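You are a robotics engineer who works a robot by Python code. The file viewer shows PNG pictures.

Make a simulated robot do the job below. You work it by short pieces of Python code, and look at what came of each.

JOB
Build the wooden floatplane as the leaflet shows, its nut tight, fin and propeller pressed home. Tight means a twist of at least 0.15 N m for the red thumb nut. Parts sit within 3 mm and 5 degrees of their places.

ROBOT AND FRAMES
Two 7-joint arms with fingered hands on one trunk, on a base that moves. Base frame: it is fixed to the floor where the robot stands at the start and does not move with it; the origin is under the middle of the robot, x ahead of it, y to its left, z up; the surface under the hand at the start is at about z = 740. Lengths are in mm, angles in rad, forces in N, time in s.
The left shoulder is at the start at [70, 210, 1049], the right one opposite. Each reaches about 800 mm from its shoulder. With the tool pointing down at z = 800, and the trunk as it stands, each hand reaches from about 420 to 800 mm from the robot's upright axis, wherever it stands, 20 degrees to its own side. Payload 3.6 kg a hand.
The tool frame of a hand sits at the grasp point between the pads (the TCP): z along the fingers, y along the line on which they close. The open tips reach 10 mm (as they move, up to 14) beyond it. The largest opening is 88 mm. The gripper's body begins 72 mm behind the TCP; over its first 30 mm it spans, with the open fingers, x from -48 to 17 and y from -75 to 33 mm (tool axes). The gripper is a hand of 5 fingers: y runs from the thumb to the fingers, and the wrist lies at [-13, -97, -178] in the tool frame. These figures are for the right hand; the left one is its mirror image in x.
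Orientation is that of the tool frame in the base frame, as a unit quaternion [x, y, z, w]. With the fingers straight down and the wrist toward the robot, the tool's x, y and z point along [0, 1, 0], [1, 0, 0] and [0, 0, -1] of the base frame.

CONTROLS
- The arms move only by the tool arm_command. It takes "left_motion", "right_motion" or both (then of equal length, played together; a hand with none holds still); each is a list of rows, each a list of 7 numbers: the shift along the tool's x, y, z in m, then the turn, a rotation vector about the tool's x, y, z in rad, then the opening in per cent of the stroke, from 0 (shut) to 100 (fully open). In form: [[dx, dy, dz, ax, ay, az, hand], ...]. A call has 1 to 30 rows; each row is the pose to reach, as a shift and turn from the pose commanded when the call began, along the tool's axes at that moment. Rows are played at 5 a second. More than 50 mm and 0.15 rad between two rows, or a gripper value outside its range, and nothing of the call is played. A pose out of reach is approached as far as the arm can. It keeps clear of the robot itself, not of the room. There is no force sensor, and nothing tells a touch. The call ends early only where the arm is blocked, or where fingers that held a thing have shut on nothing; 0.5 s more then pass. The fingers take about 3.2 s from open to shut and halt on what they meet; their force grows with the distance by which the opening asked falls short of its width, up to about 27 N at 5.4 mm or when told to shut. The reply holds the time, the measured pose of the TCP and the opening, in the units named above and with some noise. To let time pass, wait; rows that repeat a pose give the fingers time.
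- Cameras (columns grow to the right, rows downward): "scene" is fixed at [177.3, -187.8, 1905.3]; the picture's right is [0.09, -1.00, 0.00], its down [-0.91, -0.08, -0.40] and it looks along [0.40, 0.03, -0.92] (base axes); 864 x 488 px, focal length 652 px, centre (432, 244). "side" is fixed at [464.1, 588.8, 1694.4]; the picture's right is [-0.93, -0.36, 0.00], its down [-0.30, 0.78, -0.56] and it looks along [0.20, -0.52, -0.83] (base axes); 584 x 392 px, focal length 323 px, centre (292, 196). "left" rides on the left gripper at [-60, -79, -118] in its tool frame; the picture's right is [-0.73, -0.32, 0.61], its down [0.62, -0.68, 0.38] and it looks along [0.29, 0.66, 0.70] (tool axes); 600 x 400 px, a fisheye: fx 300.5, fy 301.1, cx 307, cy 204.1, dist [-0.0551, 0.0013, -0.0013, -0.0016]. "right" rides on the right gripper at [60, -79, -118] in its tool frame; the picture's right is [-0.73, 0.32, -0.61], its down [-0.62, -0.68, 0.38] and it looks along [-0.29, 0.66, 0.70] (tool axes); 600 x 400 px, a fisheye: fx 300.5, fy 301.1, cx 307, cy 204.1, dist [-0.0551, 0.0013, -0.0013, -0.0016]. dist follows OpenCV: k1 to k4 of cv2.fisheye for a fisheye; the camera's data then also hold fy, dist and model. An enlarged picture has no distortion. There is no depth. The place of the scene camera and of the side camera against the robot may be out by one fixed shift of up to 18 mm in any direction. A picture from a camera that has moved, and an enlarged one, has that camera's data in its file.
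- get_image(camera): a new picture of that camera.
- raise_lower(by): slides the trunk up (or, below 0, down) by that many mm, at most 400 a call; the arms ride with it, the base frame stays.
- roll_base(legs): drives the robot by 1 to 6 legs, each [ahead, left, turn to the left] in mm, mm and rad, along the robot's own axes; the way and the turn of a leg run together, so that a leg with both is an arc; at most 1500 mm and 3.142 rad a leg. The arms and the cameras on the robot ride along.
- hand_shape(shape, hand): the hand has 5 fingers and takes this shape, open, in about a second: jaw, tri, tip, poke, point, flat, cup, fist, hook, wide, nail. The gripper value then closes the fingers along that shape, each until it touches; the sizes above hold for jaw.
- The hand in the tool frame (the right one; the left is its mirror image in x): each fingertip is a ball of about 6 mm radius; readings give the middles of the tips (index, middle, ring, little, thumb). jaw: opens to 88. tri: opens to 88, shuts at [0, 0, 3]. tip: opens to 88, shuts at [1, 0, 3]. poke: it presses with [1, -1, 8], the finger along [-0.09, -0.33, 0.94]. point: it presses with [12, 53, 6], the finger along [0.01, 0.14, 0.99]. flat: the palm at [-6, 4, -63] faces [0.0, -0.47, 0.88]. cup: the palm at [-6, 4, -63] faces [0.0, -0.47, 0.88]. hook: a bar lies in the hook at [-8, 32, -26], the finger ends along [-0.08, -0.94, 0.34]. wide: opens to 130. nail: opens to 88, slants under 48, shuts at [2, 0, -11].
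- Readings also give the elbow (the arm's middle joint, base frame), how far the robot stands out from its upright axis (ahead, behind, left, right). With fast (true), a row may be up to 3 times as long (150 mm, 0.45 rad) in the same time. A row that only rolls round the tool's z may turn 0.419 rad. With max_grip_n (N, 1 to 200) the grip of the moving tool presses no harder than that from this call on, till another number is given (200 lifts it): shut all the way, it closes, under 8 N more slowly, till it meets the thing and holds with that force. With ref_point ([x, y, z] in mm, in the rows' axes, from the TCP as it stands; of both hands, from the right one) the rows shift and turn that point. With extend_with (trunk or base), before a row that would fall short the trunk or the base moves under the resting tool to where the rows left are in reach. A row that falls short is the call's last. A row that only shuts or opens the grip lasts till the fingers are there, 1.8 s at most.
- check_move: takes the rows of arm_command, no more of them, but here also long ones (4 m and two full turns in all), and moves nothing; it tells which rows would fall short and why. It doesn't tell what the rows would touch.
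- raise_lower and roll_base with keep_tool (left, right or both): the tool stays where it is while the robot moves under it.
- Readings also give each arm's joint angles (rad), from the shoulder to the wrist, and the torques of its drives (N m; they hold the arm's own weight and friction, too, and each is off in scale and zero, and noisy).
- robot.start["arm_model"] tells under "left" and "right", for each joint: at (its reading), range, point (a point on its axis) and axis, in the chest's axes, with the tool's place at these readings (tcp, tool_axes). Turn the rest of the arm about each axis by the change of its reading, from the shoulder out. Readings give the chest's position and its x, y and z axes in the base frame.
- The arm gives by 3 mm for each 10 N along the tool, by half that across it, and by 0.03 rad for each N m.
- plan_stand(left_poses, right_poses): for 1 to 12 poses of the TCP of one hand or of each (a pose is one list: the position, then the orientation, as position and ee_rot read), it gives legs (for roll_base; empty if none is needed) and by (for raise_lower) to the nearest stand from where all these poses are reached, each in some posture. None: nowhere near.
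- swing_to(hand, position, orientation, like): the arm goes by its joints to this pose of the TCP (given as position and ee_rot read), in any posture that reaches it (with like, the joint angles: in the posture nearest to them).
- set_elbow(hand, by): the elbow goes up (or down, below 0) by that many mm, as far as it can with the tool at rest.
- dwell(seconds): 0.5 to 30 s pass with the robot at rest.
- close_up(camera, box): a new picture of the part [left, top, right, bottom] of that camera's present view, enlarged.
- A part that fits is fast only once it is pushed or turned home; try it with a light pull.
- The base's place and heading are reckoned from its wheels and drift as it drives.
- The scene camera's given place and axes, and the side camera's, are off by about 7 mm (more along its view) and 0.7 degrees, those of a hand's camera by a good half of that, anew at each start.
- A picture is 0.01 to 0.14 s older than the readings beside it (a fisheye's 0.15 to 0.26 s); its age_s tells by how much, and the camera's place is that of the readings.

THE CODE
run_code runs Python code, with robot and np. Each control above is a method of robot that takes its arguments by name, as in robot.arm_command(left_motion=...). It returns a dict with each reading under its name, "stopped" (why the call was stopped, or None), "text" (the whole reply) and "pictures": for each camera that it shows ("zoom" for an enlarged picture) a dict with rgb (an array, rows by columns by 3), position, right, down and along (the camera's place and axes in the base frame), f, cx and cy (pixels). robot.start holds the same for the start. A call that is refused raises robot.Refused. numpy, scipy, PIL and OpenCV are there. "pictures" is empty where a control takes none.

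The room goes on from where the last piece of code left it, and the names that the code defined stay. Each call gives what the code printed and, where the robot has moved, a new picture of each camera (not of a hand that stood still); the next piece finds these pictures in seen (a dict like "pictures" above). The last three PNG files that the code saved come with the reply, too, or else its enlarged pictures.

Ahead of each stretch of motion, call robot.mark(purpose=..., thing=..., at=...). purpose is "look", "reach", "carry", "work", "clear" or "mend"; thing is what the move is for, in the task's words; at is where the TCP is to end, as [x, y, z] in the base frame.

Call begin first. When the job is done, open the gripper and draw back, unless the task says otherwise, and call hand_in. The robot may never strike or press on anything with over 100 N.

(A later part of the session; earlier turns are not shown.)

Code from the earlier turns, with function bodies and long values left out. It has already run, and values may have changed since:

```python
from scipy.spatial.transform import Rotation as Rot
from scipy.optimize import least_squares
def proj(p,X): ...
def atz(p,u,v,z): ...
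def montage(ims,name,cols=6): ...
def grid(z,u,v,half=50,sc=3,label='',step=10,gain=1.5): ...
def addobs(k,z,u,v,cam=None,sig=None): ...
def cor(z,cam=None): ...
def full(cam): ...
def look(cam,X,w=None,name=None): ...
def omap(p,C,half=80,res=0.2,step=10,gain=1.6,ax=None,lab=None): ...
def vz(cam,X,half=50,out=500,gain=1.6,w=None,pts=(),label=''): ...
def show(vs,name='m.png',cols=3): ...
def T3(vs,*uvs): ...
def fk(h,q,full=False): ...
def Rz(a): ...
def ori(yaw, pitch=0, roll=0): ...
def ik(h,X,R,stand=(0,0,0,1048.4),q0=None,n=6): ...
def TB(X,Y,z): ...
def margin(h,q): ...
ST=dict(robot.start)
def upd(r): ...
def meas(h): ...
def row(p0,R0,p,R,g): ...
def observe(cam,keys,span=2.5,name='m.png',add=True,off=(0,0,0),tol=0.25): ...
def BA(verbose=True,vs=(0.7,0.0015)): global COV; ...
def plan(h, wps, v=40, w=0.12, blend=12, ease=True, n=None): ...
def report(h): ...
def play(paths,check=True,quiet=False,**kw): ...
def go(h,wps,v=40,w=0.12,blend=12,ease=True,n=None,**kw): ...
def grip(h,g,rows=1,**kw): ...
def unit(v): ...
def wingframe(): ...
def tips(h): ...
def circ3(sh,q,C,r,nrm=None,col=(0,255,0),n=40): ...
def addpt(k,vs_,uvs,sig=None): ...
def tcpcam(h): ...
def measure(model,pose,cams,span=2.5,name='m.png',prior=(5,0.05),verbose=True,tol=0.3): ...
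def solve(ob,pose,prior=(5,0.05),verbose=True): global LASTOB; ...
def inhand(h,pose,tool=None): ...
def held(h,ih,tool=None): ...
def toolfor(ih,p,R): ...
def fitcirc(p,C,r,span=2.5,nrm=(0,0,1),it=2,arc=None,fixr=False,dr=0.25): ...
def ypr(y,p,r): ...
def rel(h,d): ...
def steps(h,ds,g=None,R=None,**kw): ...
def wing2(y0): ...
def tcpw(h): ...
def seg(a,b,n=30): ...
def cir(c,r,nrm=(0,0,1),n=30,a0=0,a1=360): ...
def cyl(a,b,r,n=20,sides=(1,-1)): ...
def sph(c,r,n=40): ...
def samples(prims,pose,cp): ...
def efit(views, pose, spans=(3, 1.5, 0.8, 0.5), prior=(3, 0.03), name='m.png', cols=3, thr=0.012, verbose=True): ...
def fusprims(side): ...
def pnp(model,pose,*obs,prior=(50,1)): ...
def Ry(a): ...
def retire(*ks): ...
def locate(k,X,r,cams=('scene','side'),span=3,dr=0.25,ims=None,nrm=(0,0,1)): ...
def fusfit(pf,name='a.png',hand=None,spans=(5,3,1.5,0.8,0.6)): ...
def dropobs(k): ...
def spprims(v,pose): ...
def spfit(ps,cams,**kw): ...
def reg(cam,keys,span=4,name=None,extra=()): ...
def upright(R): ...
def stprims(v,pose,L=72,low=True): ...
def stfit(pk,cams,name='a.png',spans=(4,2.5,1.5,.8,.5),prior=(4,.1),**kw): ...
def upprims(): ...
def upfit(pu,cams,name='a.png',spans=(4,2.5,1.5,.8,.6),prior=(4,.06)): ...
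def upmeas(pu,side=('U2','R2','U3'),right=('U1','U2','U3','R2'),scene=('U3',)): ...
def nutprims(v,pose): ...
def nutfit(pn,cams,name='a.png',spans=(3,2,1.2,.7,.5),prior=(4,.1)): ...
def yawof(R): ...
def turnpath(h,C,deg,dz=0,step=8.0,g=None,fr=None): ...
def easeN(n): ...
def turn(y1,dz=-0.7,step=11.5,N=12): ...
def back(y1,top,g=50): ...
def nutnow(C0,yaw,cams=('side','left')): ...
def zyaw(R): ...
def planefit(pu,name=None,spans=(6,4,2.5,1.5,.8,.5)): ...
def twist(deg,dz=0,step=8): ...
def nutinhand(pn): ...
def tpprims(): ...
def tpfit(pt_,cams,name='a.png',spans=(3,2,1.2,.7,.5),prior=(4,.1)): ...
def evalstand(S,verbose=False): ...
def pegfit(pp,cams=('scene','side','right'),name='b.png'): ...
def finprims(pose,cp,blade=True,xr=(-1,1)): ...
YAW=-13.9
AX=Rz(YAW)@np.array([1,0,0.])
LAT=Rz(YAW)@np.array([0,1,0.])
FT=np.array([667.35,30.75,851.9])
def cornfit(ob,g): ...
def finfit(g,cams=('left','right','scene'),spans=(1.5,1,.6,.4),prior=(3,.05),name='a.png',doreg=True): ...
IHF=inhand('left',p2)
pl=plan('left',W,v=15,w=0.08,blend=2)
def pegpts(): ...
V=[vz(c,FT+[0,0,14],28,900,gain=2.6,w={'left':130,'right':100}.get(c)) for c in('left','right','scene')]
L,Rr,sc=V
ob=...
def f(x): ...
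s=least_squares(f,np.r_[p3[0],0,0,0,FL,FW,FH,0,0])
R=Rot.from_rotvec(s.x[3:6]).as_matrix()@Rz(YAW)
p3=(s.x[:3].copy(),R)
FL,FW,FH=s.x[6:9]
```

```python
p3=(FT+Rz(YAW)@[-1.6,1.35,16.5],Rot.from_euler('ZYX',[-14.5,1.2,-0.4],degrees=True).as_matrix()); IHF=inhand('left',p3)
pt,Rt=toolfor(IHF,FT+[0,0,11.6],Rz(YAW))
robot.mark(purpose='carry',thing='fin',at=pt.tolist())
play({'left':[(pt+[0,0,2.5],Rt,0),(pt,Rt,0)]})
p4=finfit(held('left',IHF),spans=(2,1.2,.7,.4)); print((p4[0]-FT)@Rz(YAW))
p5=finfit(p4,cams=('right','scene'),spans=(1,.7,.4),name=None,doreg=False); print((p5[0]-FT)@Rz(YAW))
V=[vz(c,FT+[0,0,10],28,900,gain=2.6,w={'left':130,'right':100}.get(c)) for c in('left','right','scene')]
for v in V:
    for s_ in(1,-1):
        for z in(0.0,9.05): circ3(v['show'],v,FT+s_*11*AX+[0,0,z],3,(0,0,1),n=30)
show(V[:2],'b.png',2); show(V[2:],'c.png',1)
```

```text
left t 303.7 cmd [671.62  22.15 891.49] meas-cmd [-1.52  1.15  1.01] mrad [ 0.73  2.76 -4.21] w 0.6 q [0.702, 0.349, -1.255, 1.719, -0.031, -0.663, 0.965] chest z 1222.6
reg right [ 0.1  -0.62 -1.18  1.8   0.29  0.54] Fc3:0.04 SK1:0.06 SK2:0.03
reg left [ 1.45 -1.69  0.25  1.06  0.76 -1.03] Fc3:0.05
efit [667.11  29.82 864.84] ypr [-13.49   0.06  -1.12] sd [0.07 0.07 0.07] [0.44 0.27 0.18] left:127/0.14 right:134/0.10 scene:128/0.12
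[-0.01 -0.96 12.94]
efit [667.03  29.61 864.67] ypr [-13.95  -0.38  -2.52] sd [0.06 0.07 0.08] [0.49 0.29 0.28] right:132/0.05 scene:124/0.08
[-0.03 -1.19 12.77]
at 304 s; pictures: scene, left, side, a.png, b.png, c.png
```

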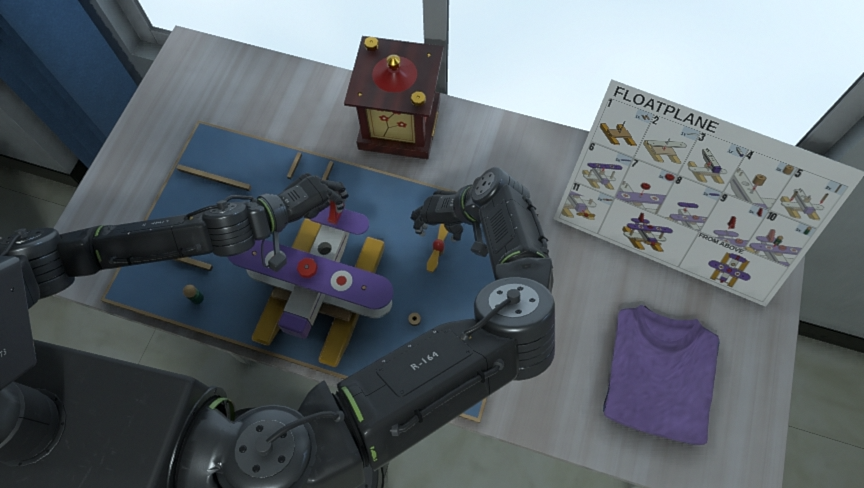

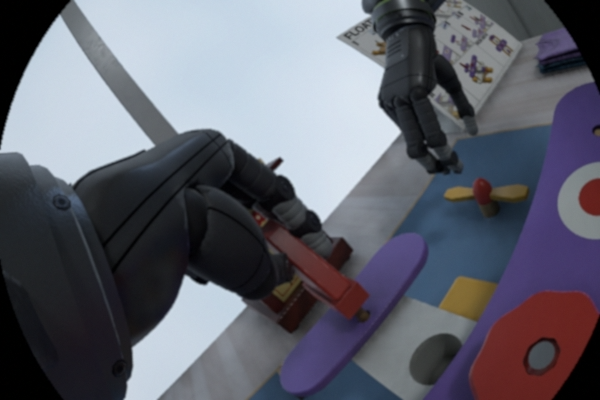

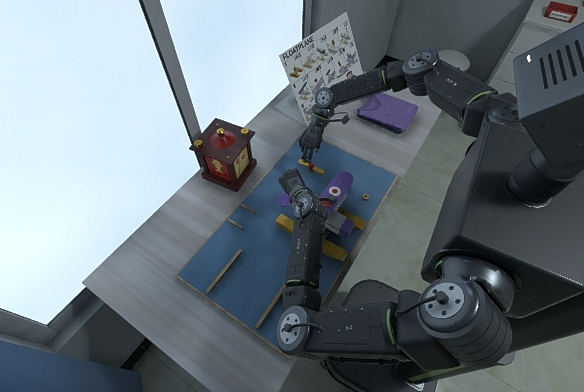

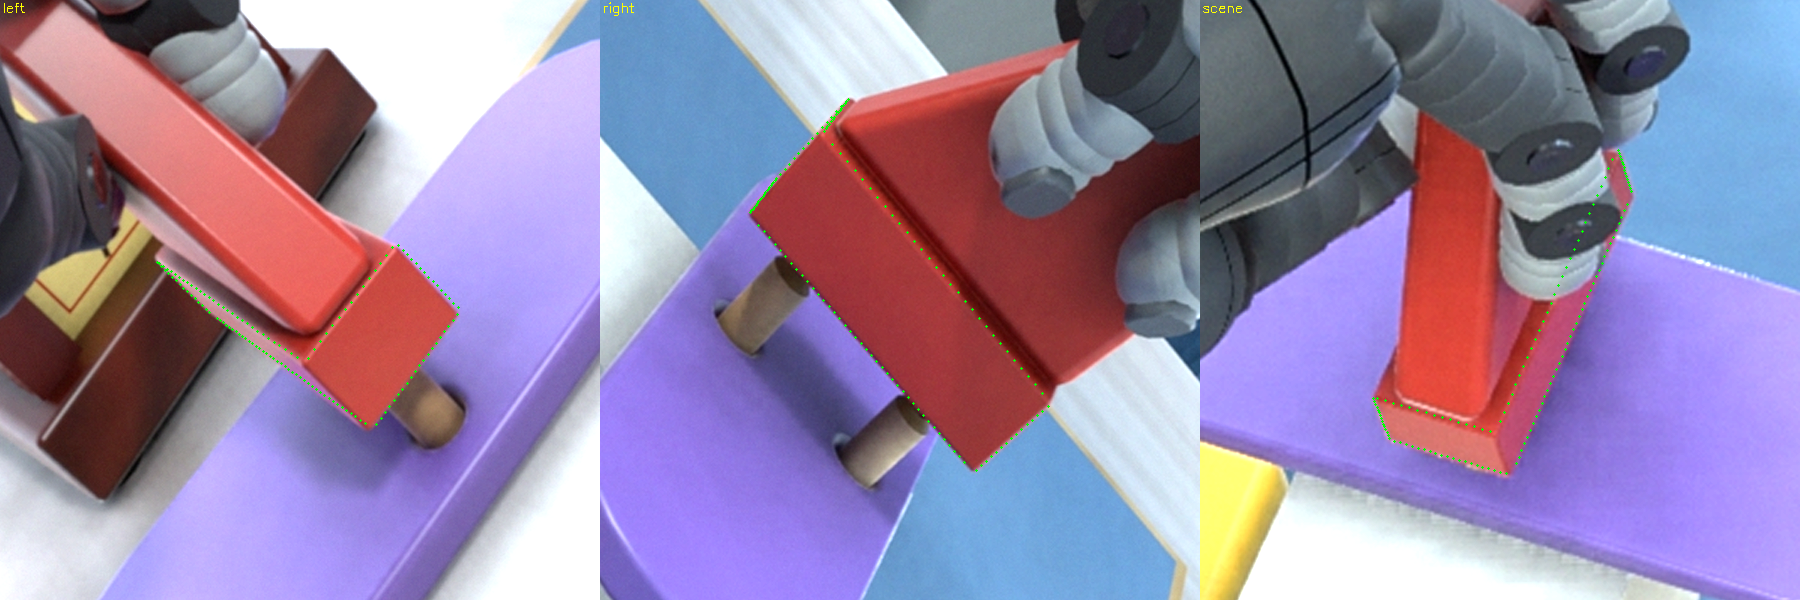

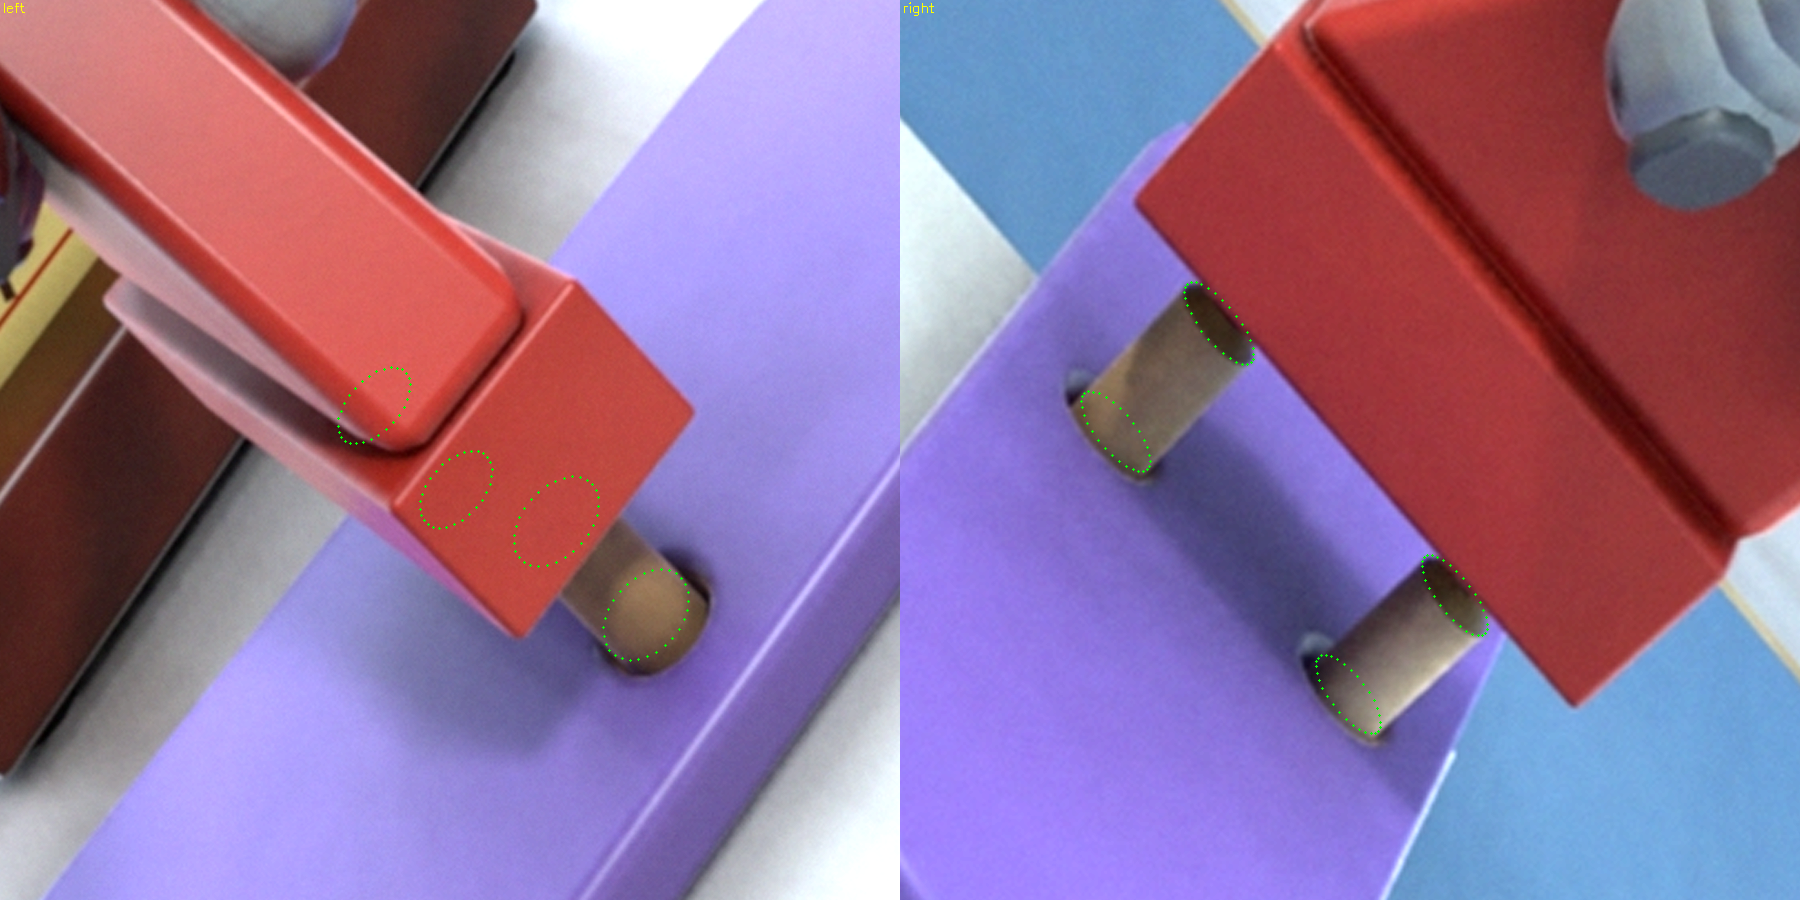

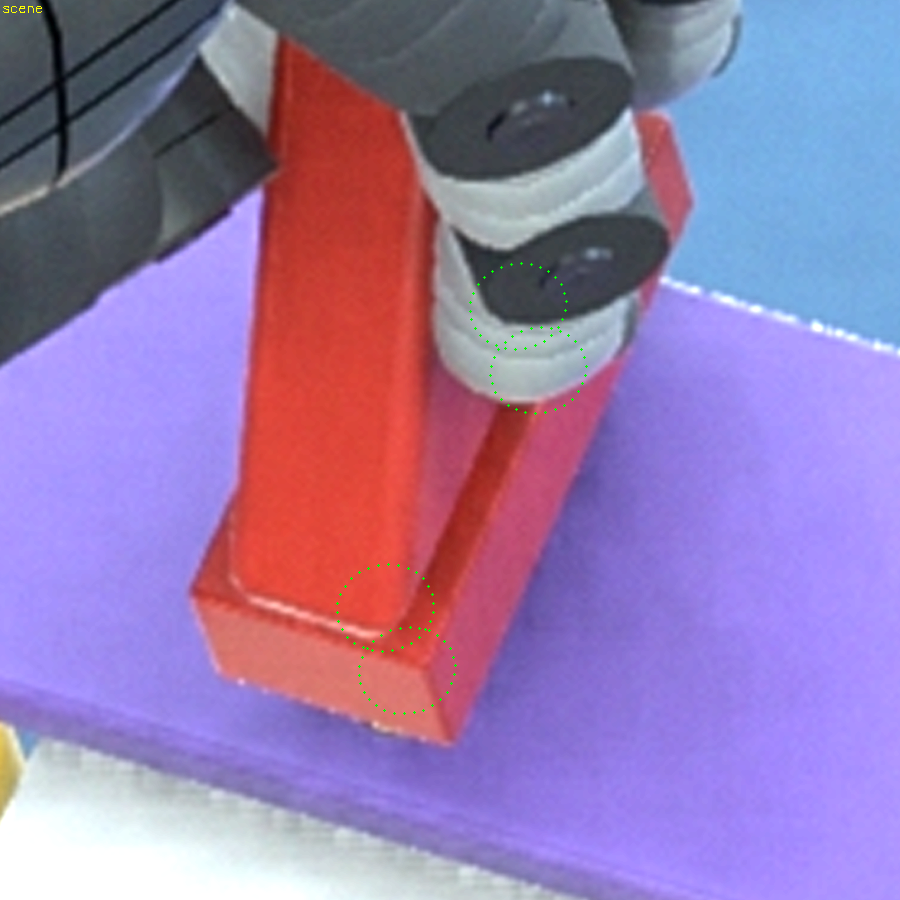

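```python
steps('left',[0.8*LAT+[0,0,-2.2]])
p4=finfit((p4[0]+0.8*LAT+[0,0,-2.2],Rz(YAW)),spans=(2,1.2,.7,.4),prior=(3,.02)); print((p4[0]-FT)@Rz(YAW))
p5=finfit(p4,cams=('right','scene'),spans=(1,.7,.4),name=None,doreg=False,prior=(3,.01)); print((p5[0]-FT)@Rz(YAW))
TQ0=np.array(ST['left_joint torques'])
```

```text
left t 304.2 cmd [671.82  22.93 889.29] meas-cmd [-1.72 -0.03  2.31] mrad [ 0.73  2.76 -4.21] w 0.6 q [0.698, 0.349, -1.255, 1.714, -0.035, -0.658, 0.965] chest z 1222.6
reg right [ 0.17 -0.65 -1.04  1.65  0.43  0.72] Fc3:0.04 SK1:0.05 SK2:0.03
reg left [ 1.26 -1.25  0.12  0.79  0.7  -0.84] Fc3:0.04
efit [667.38  29.9  862.45] ypr [-13.44  -0.18  -1.04] sd [0.07 0.08 0.07] [0.45 0.27 0.19] left:129/0.13 right:135/0.08 scene:123/0.14
[ 0.24 -0.82 10.55]
efit [667.31  29.65 862.4 ] ypr [-13.74  -0.2   -2.2 ] sd [0.07 0.07 0.08] [0.5  0.27 0.28] right:134/0.06 scene:127/0.09
[ 0.22 -1.08 10.5 ]
at 304 s; pictures: scene, side, a.png
```

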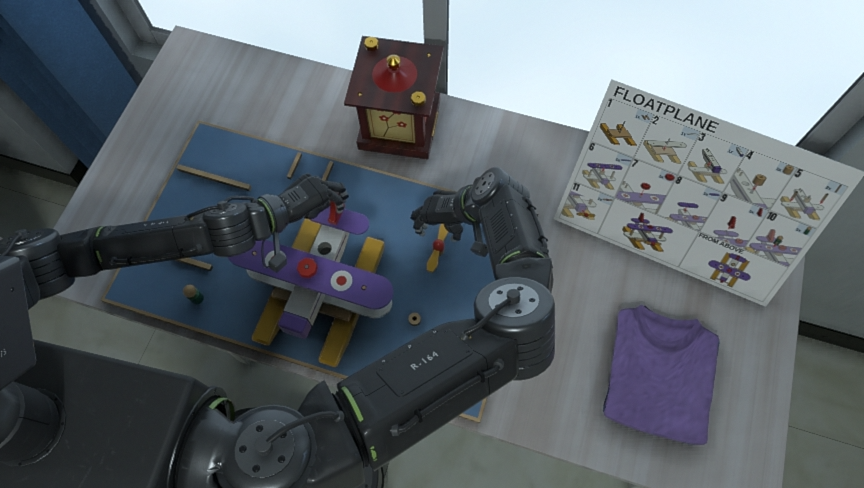

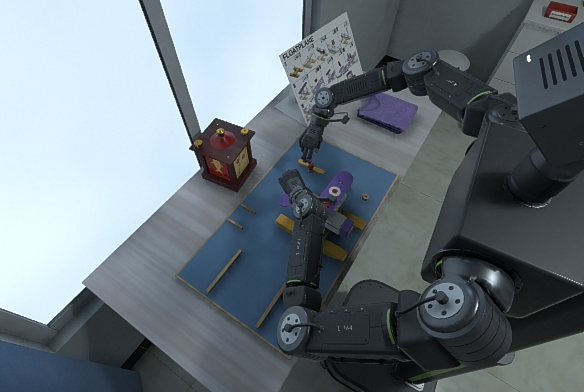

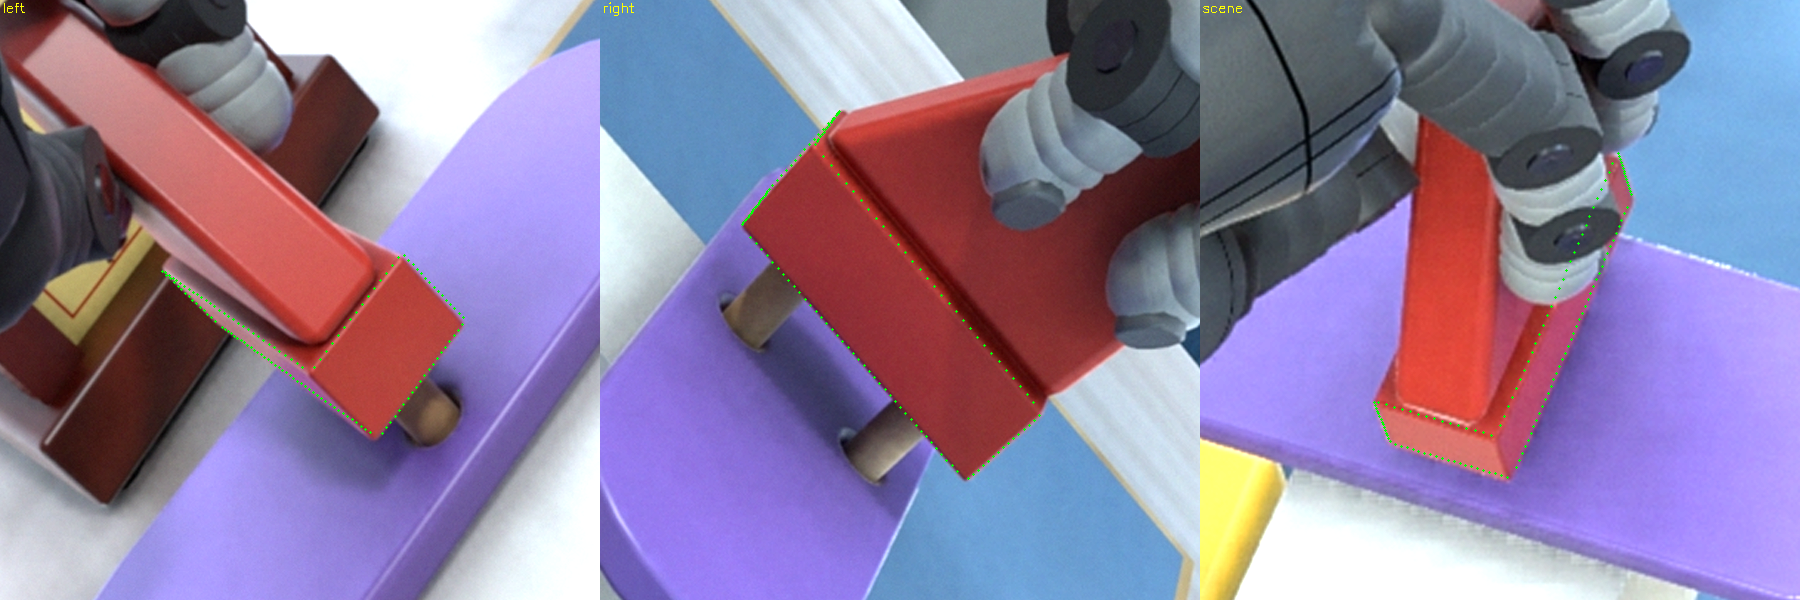

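```python
d=0.9*LAT-0.2*AX
steps('left',[d+[0,0,-0.3],d+[0,0,-1.8],d+[0,0,-3.8]]); print(ST['left_fingertips'])
p4=finfit((p4[0]+d+[0,0,-3],Rz(YAW)),spans=(3,2,1.2,.7,.4),prior=(3,.04)); print((p4[0]-FT)@Rz(YAW))
print(np.array(ST['left_joint torques'])-TQ0)
```

```text
left t 305.0 cmd [671.84  23.85 885.49] meas-cmd [-1.34 -0.95  1.01] mrad [ 0.73  2.76 -4.21] w 0.6 q [0.691, 0.347, -1.253, 1.703, -0.044, -0.646, 0.967] chest z 1222.6
[[-6.4, -3.0, -0.7], [5.5, 11.0, 5.2], [20.9, -4.0, -54.7], [31.1, -4.4, -59.4], [17.7, -0.9, -3.3]]
reg right [ 0.22 -0.65 -0.97  1.95  0.23  0.44] Fc3:0.04 SK1:0.07 SK2:0.05
reg left [ 0.71 -0.71  0.07  0.46  0.41 -0.47] Fc3:0.02
efit [667.51  30.77 858.12] ypr [-14.25  -0.69  -1.21] sd [0.05 0.06 0.07] [0.42 0.25 0.16] left:116/0.08 right:135/0.06 scene:127/0.09
[0.15 0.05 6.22]
[ 0.25  0.38 -0.12 -0.02 -0.03 -0.07  0.01]
at 305 s; pictures: scene, left, side, a.png
```

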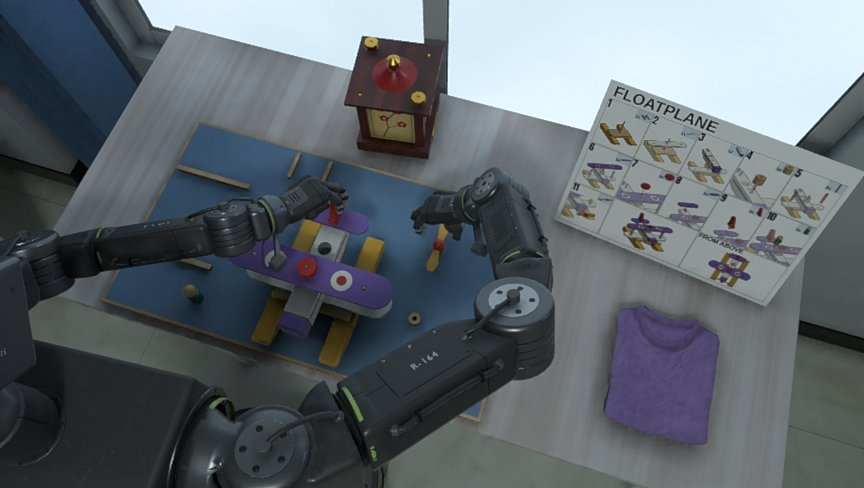

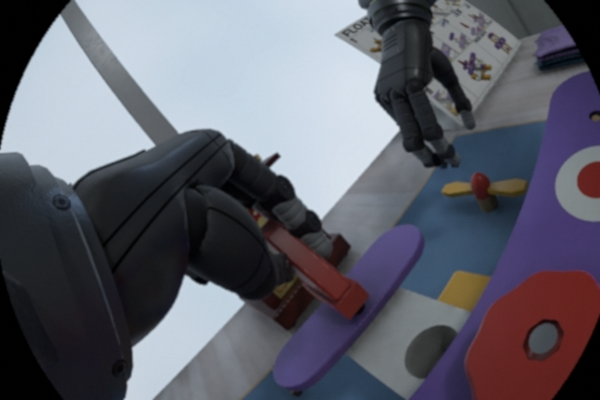

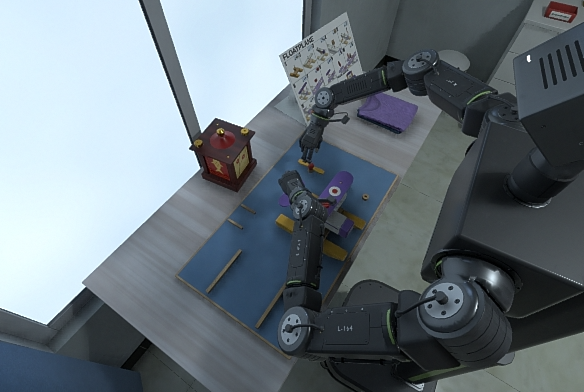

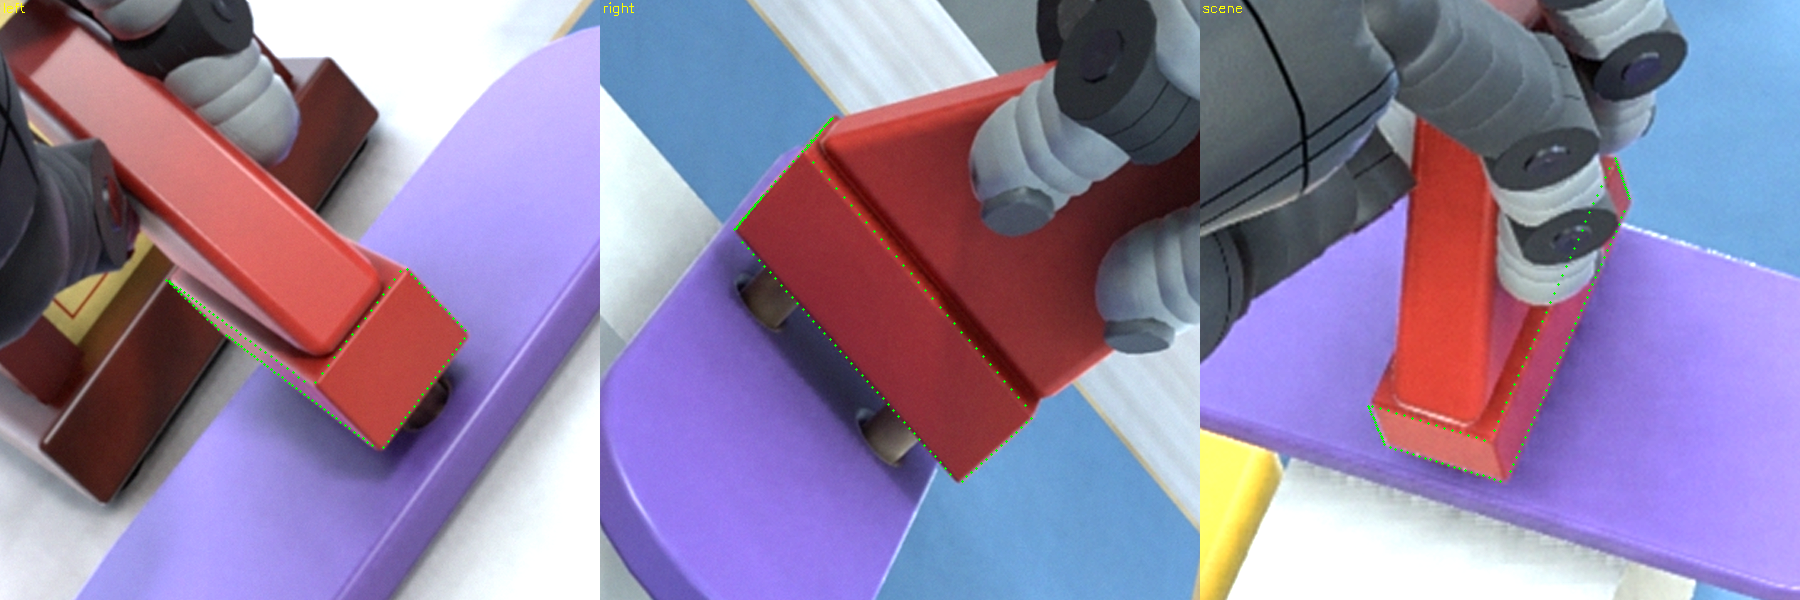

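```python
TQ0=(TQ0+np.array(ST['left_joint torques']))/2
def force(h,tq0):
    q=np.array(ST[h+'_joint angles']); a,b,P,A=fk(h,q,True); J=np.cross(A,a-P)/1000; w=1/np.array([.4,.4,.25,.25,.08,.08,.05])
    F=np.linalg.lstsq(J*w[:,None],(np.array(ST[h+'_joint torques'])-tq0)*w,rcond=None)[0]; F=np.array(ST['chest axes']).T@F; print(h,'force exerted',F); return F
robot.mark(purpose='work',thing='fin',at=rel('left',[0,0,-8]).tolist())
steps('left',[-2,-4,-6,-7.5]); print(ST['left_fingertips']); force('left',TQ0)
p4=finfit((FT+[0,0,1.5],Rz(YAW)),spans=(3,2,1.2,.7,.4),prior=(3,.04)); print((p4[0]-FT)@Rz(YAW))
observe('scene',['Fc3','R1b'],add=False,name=None);
```

```text
left t 306.1 cmd [671.84  23.85 877.99] meas-cmd [-1.54  1.15  2.81] mrad [ 1.13 -3.33 -2.8 ] w 0.6 q [0.677, 0.342, -1.25, 1.688, -0.059, -0.63, 0.969] chest z 1223.3
[[-6.4, -3.0, -0.7], [5.2, 12.8, 4.8], [20.9, -4.0, -54.7], [31.1, -4.4, -59.4], [17.8, -1.4, -4.2]]
left force exerted [ 0.61 -1.59 -6.09]
reg right [-0.72 -0.15 -0.4   0.76 -0.76 -0.52] Fc3:0.04 SK1:0.08 SK2:0.06
reg left [ 0.7  -0.92  0.17  0.6   0.37 -0.49] Fc3:0.03
efit [667.54  30.83 852.2 ] ypr [-14.19   0.37  -1.15] sd [0.06 0.05 0.07] [0.37 0.28 0.15] left:115/0.06 right:134/0.09 scene:132/0.07
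[0.16 0.12 0.3 ]
scene Fc3 [ 0.01 -0.01  0.  ] 12.67 0.03 True
scene R1b [-0.03 -0.04  0.  ] 18.06 0.0 True
at 306 s; pictures: scene, left, side, a.png
```

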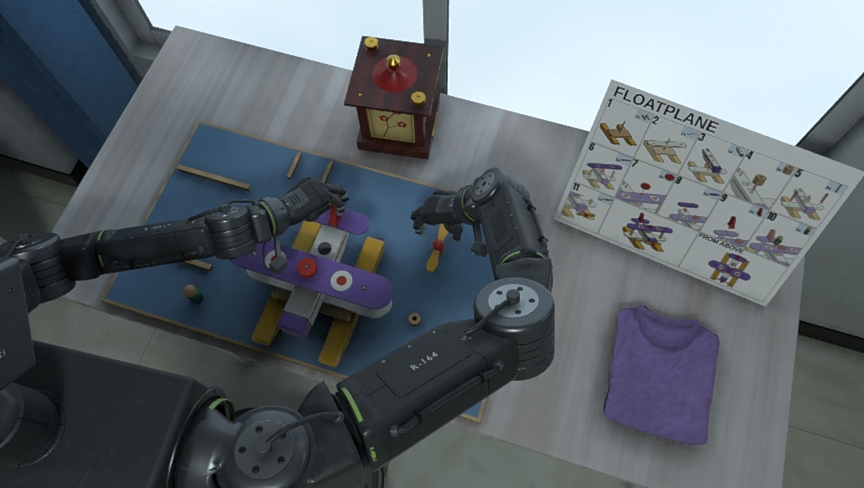

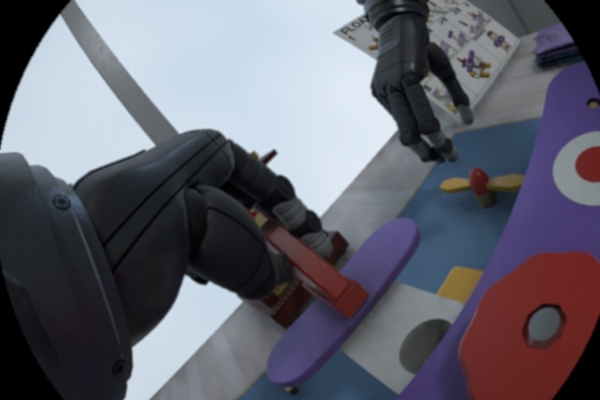

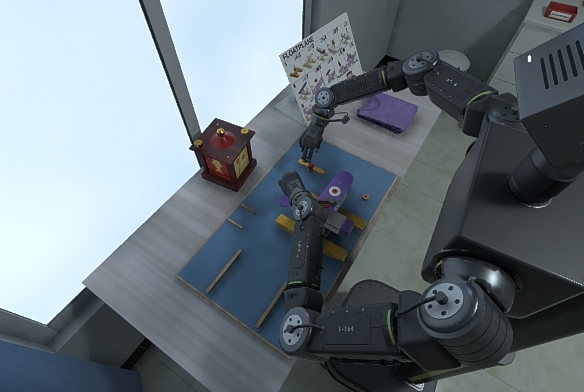

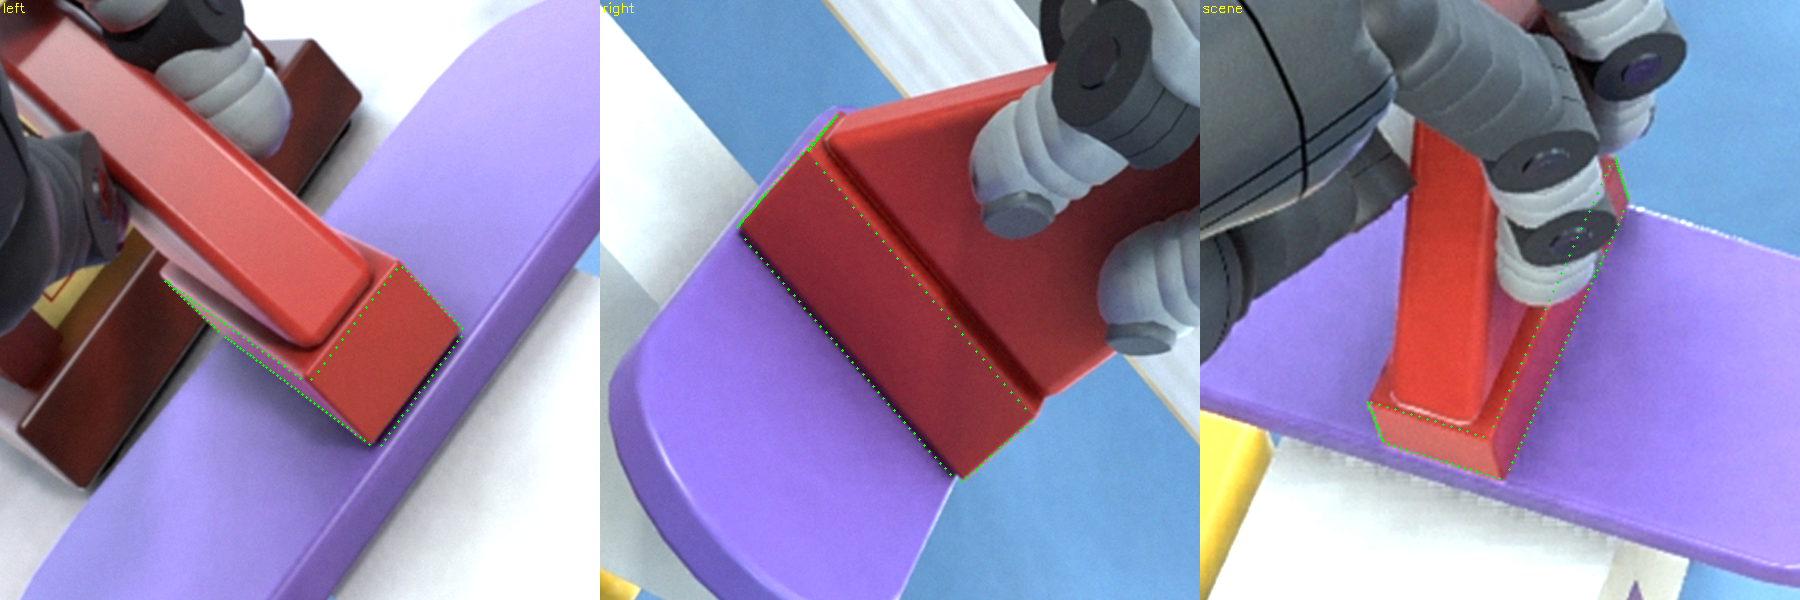

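```python
def gapv(): return vz('right',FT+[0,0,6]-7.8*LAT,26,800,gain=3.0,w=70)
g0=gapv()
steps('left',[-1.5,-3.0]); print(ST['left_fingertips']); force('left',TQ0)
p4=finfit((FT+[0,0,0.5],Rz(YAW)),spans=(2,1.2,.7,.4),prior=(3,.04)); print((p4[0]-FT)@Rz(YAW))
observe('scene',['Fc3','R1b'],add=False,name=None); g1=gapv(); show([g0,g1],'b.png')
```

```text
left t 306.8 cmd [671.84  23.85 874.99] meas-cmd [-2.24 -0.35  5.71] mrad [-0.44 -5.97 -1.68] w 0.6 q [0.672, 0.342, -1.248, 1.684, -0.066, -0.623, 0.969] chest z 1223.3
[[-6.4, -3.0, -0.7], [5.2, 12.8, 4.8], [20.9, -4.0, -54.7], [31.1, -4.4, -59.4], [17.6, 0.3, -3.9]]
left force exerted [ 1.24 -0.51 -9.56]
reg right [-0.77 -0.44 -0.48  1.16 -0.52 -0.47] Fc3:0.04 SK1:0.06 SK2:0.05
reg left [ 1.6  -1.48  0.08  0.85  0.86 -0.85] Fc3:0.04
efit [667.38  30.79 852.29] ypr [-14.3   -0.53  -1.15] sd [0.06 0.04 0.08] [0.39 0.28 0.14] left:121/0.06 right:135/0.08 scene:127/0.07
[0.02 0.05 0.39]
scene Fc3 [ 0.02 -0.02  0.  ] 12.67 0.03 True
scene R1b [-0.02 -0.05  0.  ] 18.06 0.01 True
at 307 s; pictures: scene, side, a.png, b.png
```

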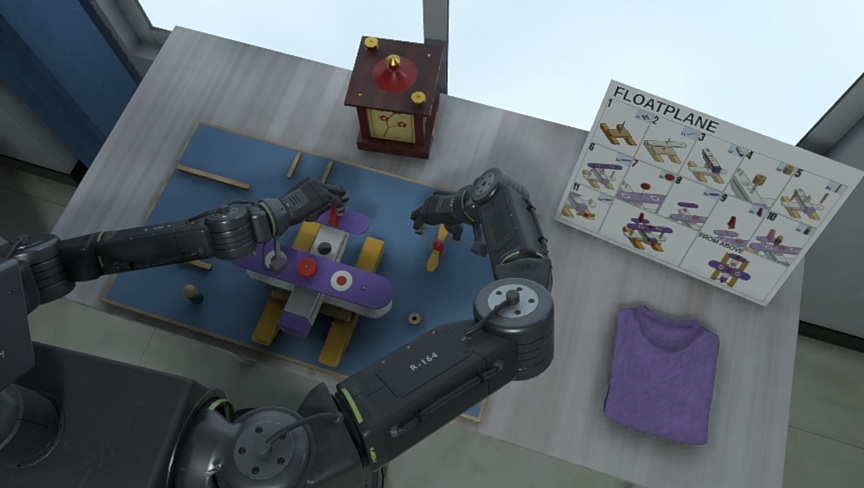

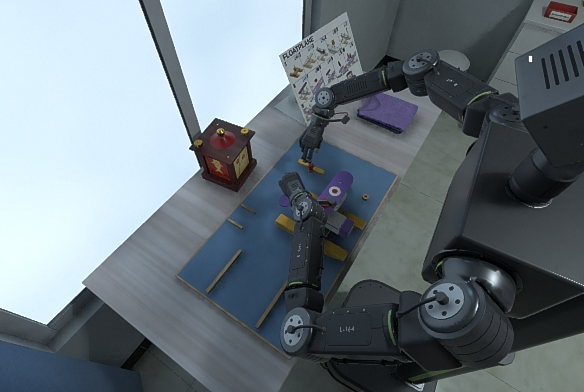

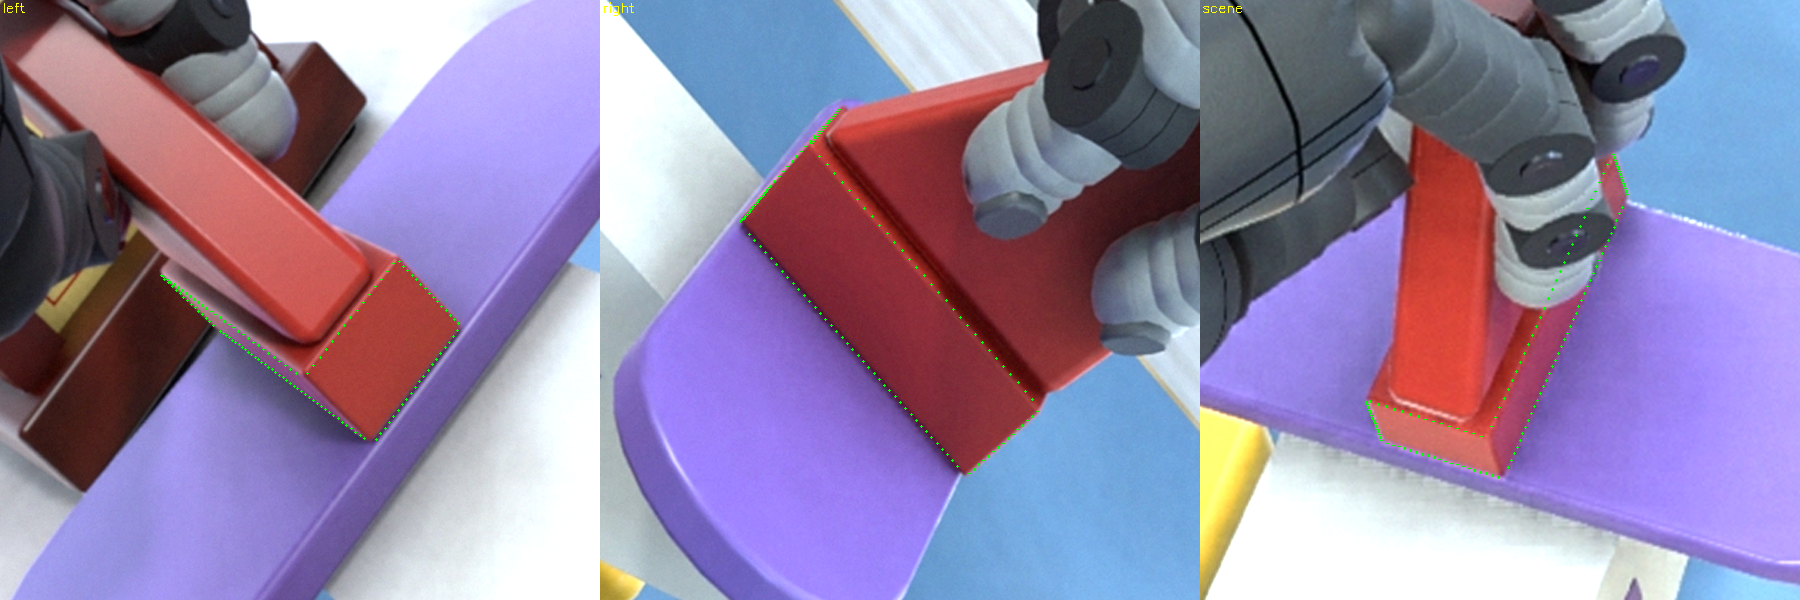

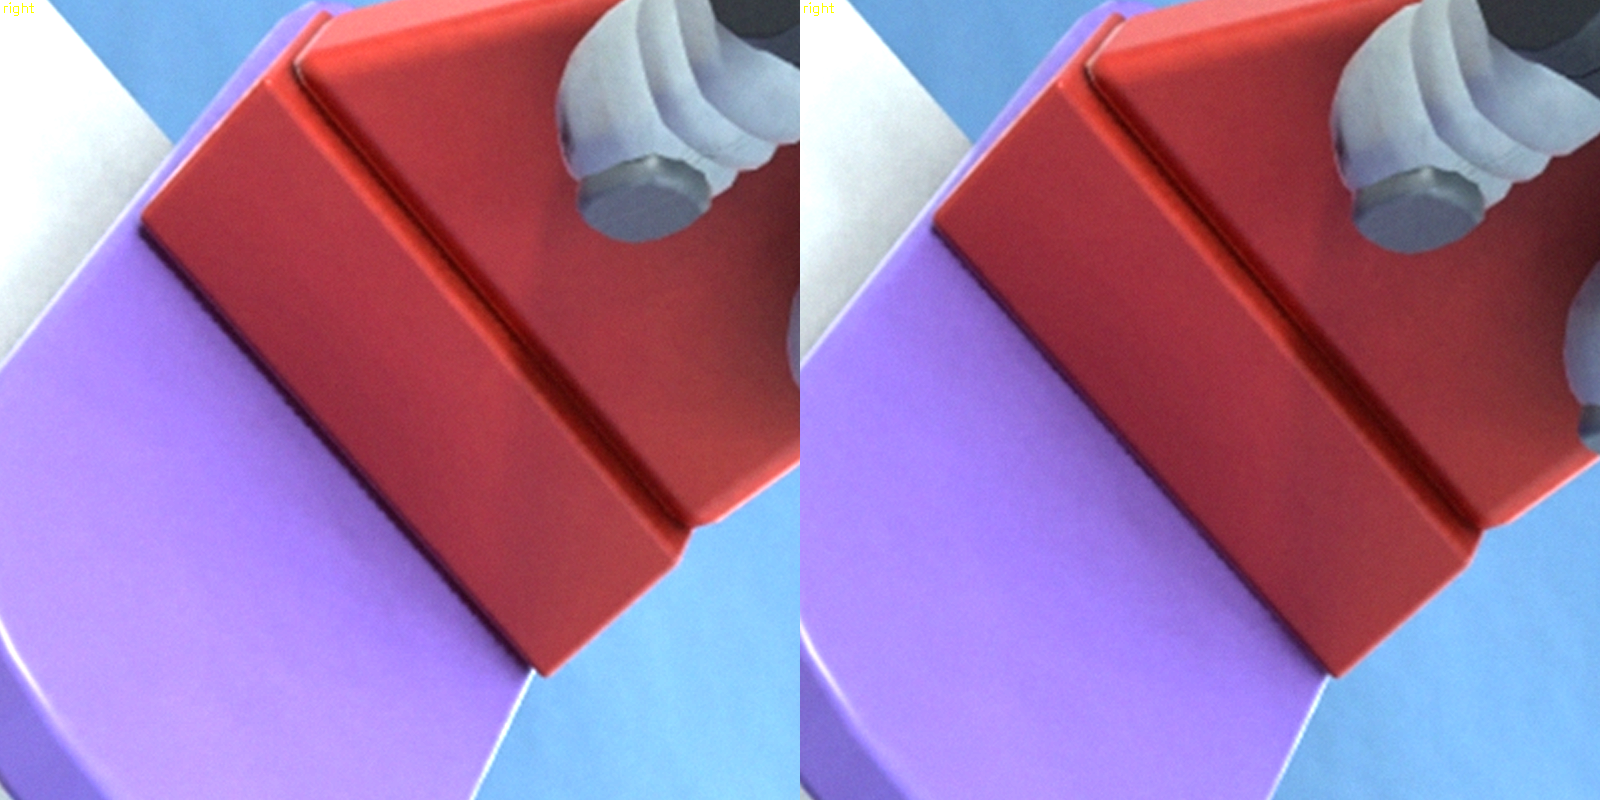

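```python
steps('left',[-1.5,-3.2]); print(ST['left_fingertips']); force('left',TQ0)
p4=finfit((FT+[0,0,0.2],Rz(YAW)),spans=(2,1.2,.7,.4),prior=(3,.04)); print((p4[0]-FT)@Rz(YAW))
observe('scene',['Fc3','R1b'],add=False,name=None); g2=gapv(); show([g1,g2],'b.png')
```

```text
left t 307.5 cmd [671.84  23.85 871.79] meas-cmd [-3.04  0.95  6.41] mrad [-1.59 -7.08 -4.32] w 0.7 q [0.667, 0.339, -1.246, 1.677, -0.073, -0.618, 0.969] chest z 1223.6
[[-6.4, -3.0, -0.7], [5.2, 12.8, 4.8], [20.9, -4.0, -54.7], [31.1, -4.4, -59.4], [18.6, 1.6, -4.5]]
left force exerted [  2.57  -3.46 -14.5 ]
reg right [-0.91  0.14 -0.33  0.65 -0.43 -1.31] Fc3:0.04 SK1:0.08 SK2:0.06
reg left [ 1.03 -1.2   0.17  0.74  0.55 -0.63] Fc3:0.03
efit [667.32  30.76 852.37] ypr [-14.38  -0.28  -1.3 ] sd [0.06 0.04 0.08] [0.41 0.28 0.15] left:119/0.07 right:135/0.08 scene:124/0.08
[-0.04  0.    0.47]
scene Fc3 [ 0.03 -0.01  0.  ] 12.67 0.03 True
scene R1b [-0.01 -0.06  0.  ] 18.06 0.0 True
at 308 s; pictures: scene, side, a.png, b.png
```

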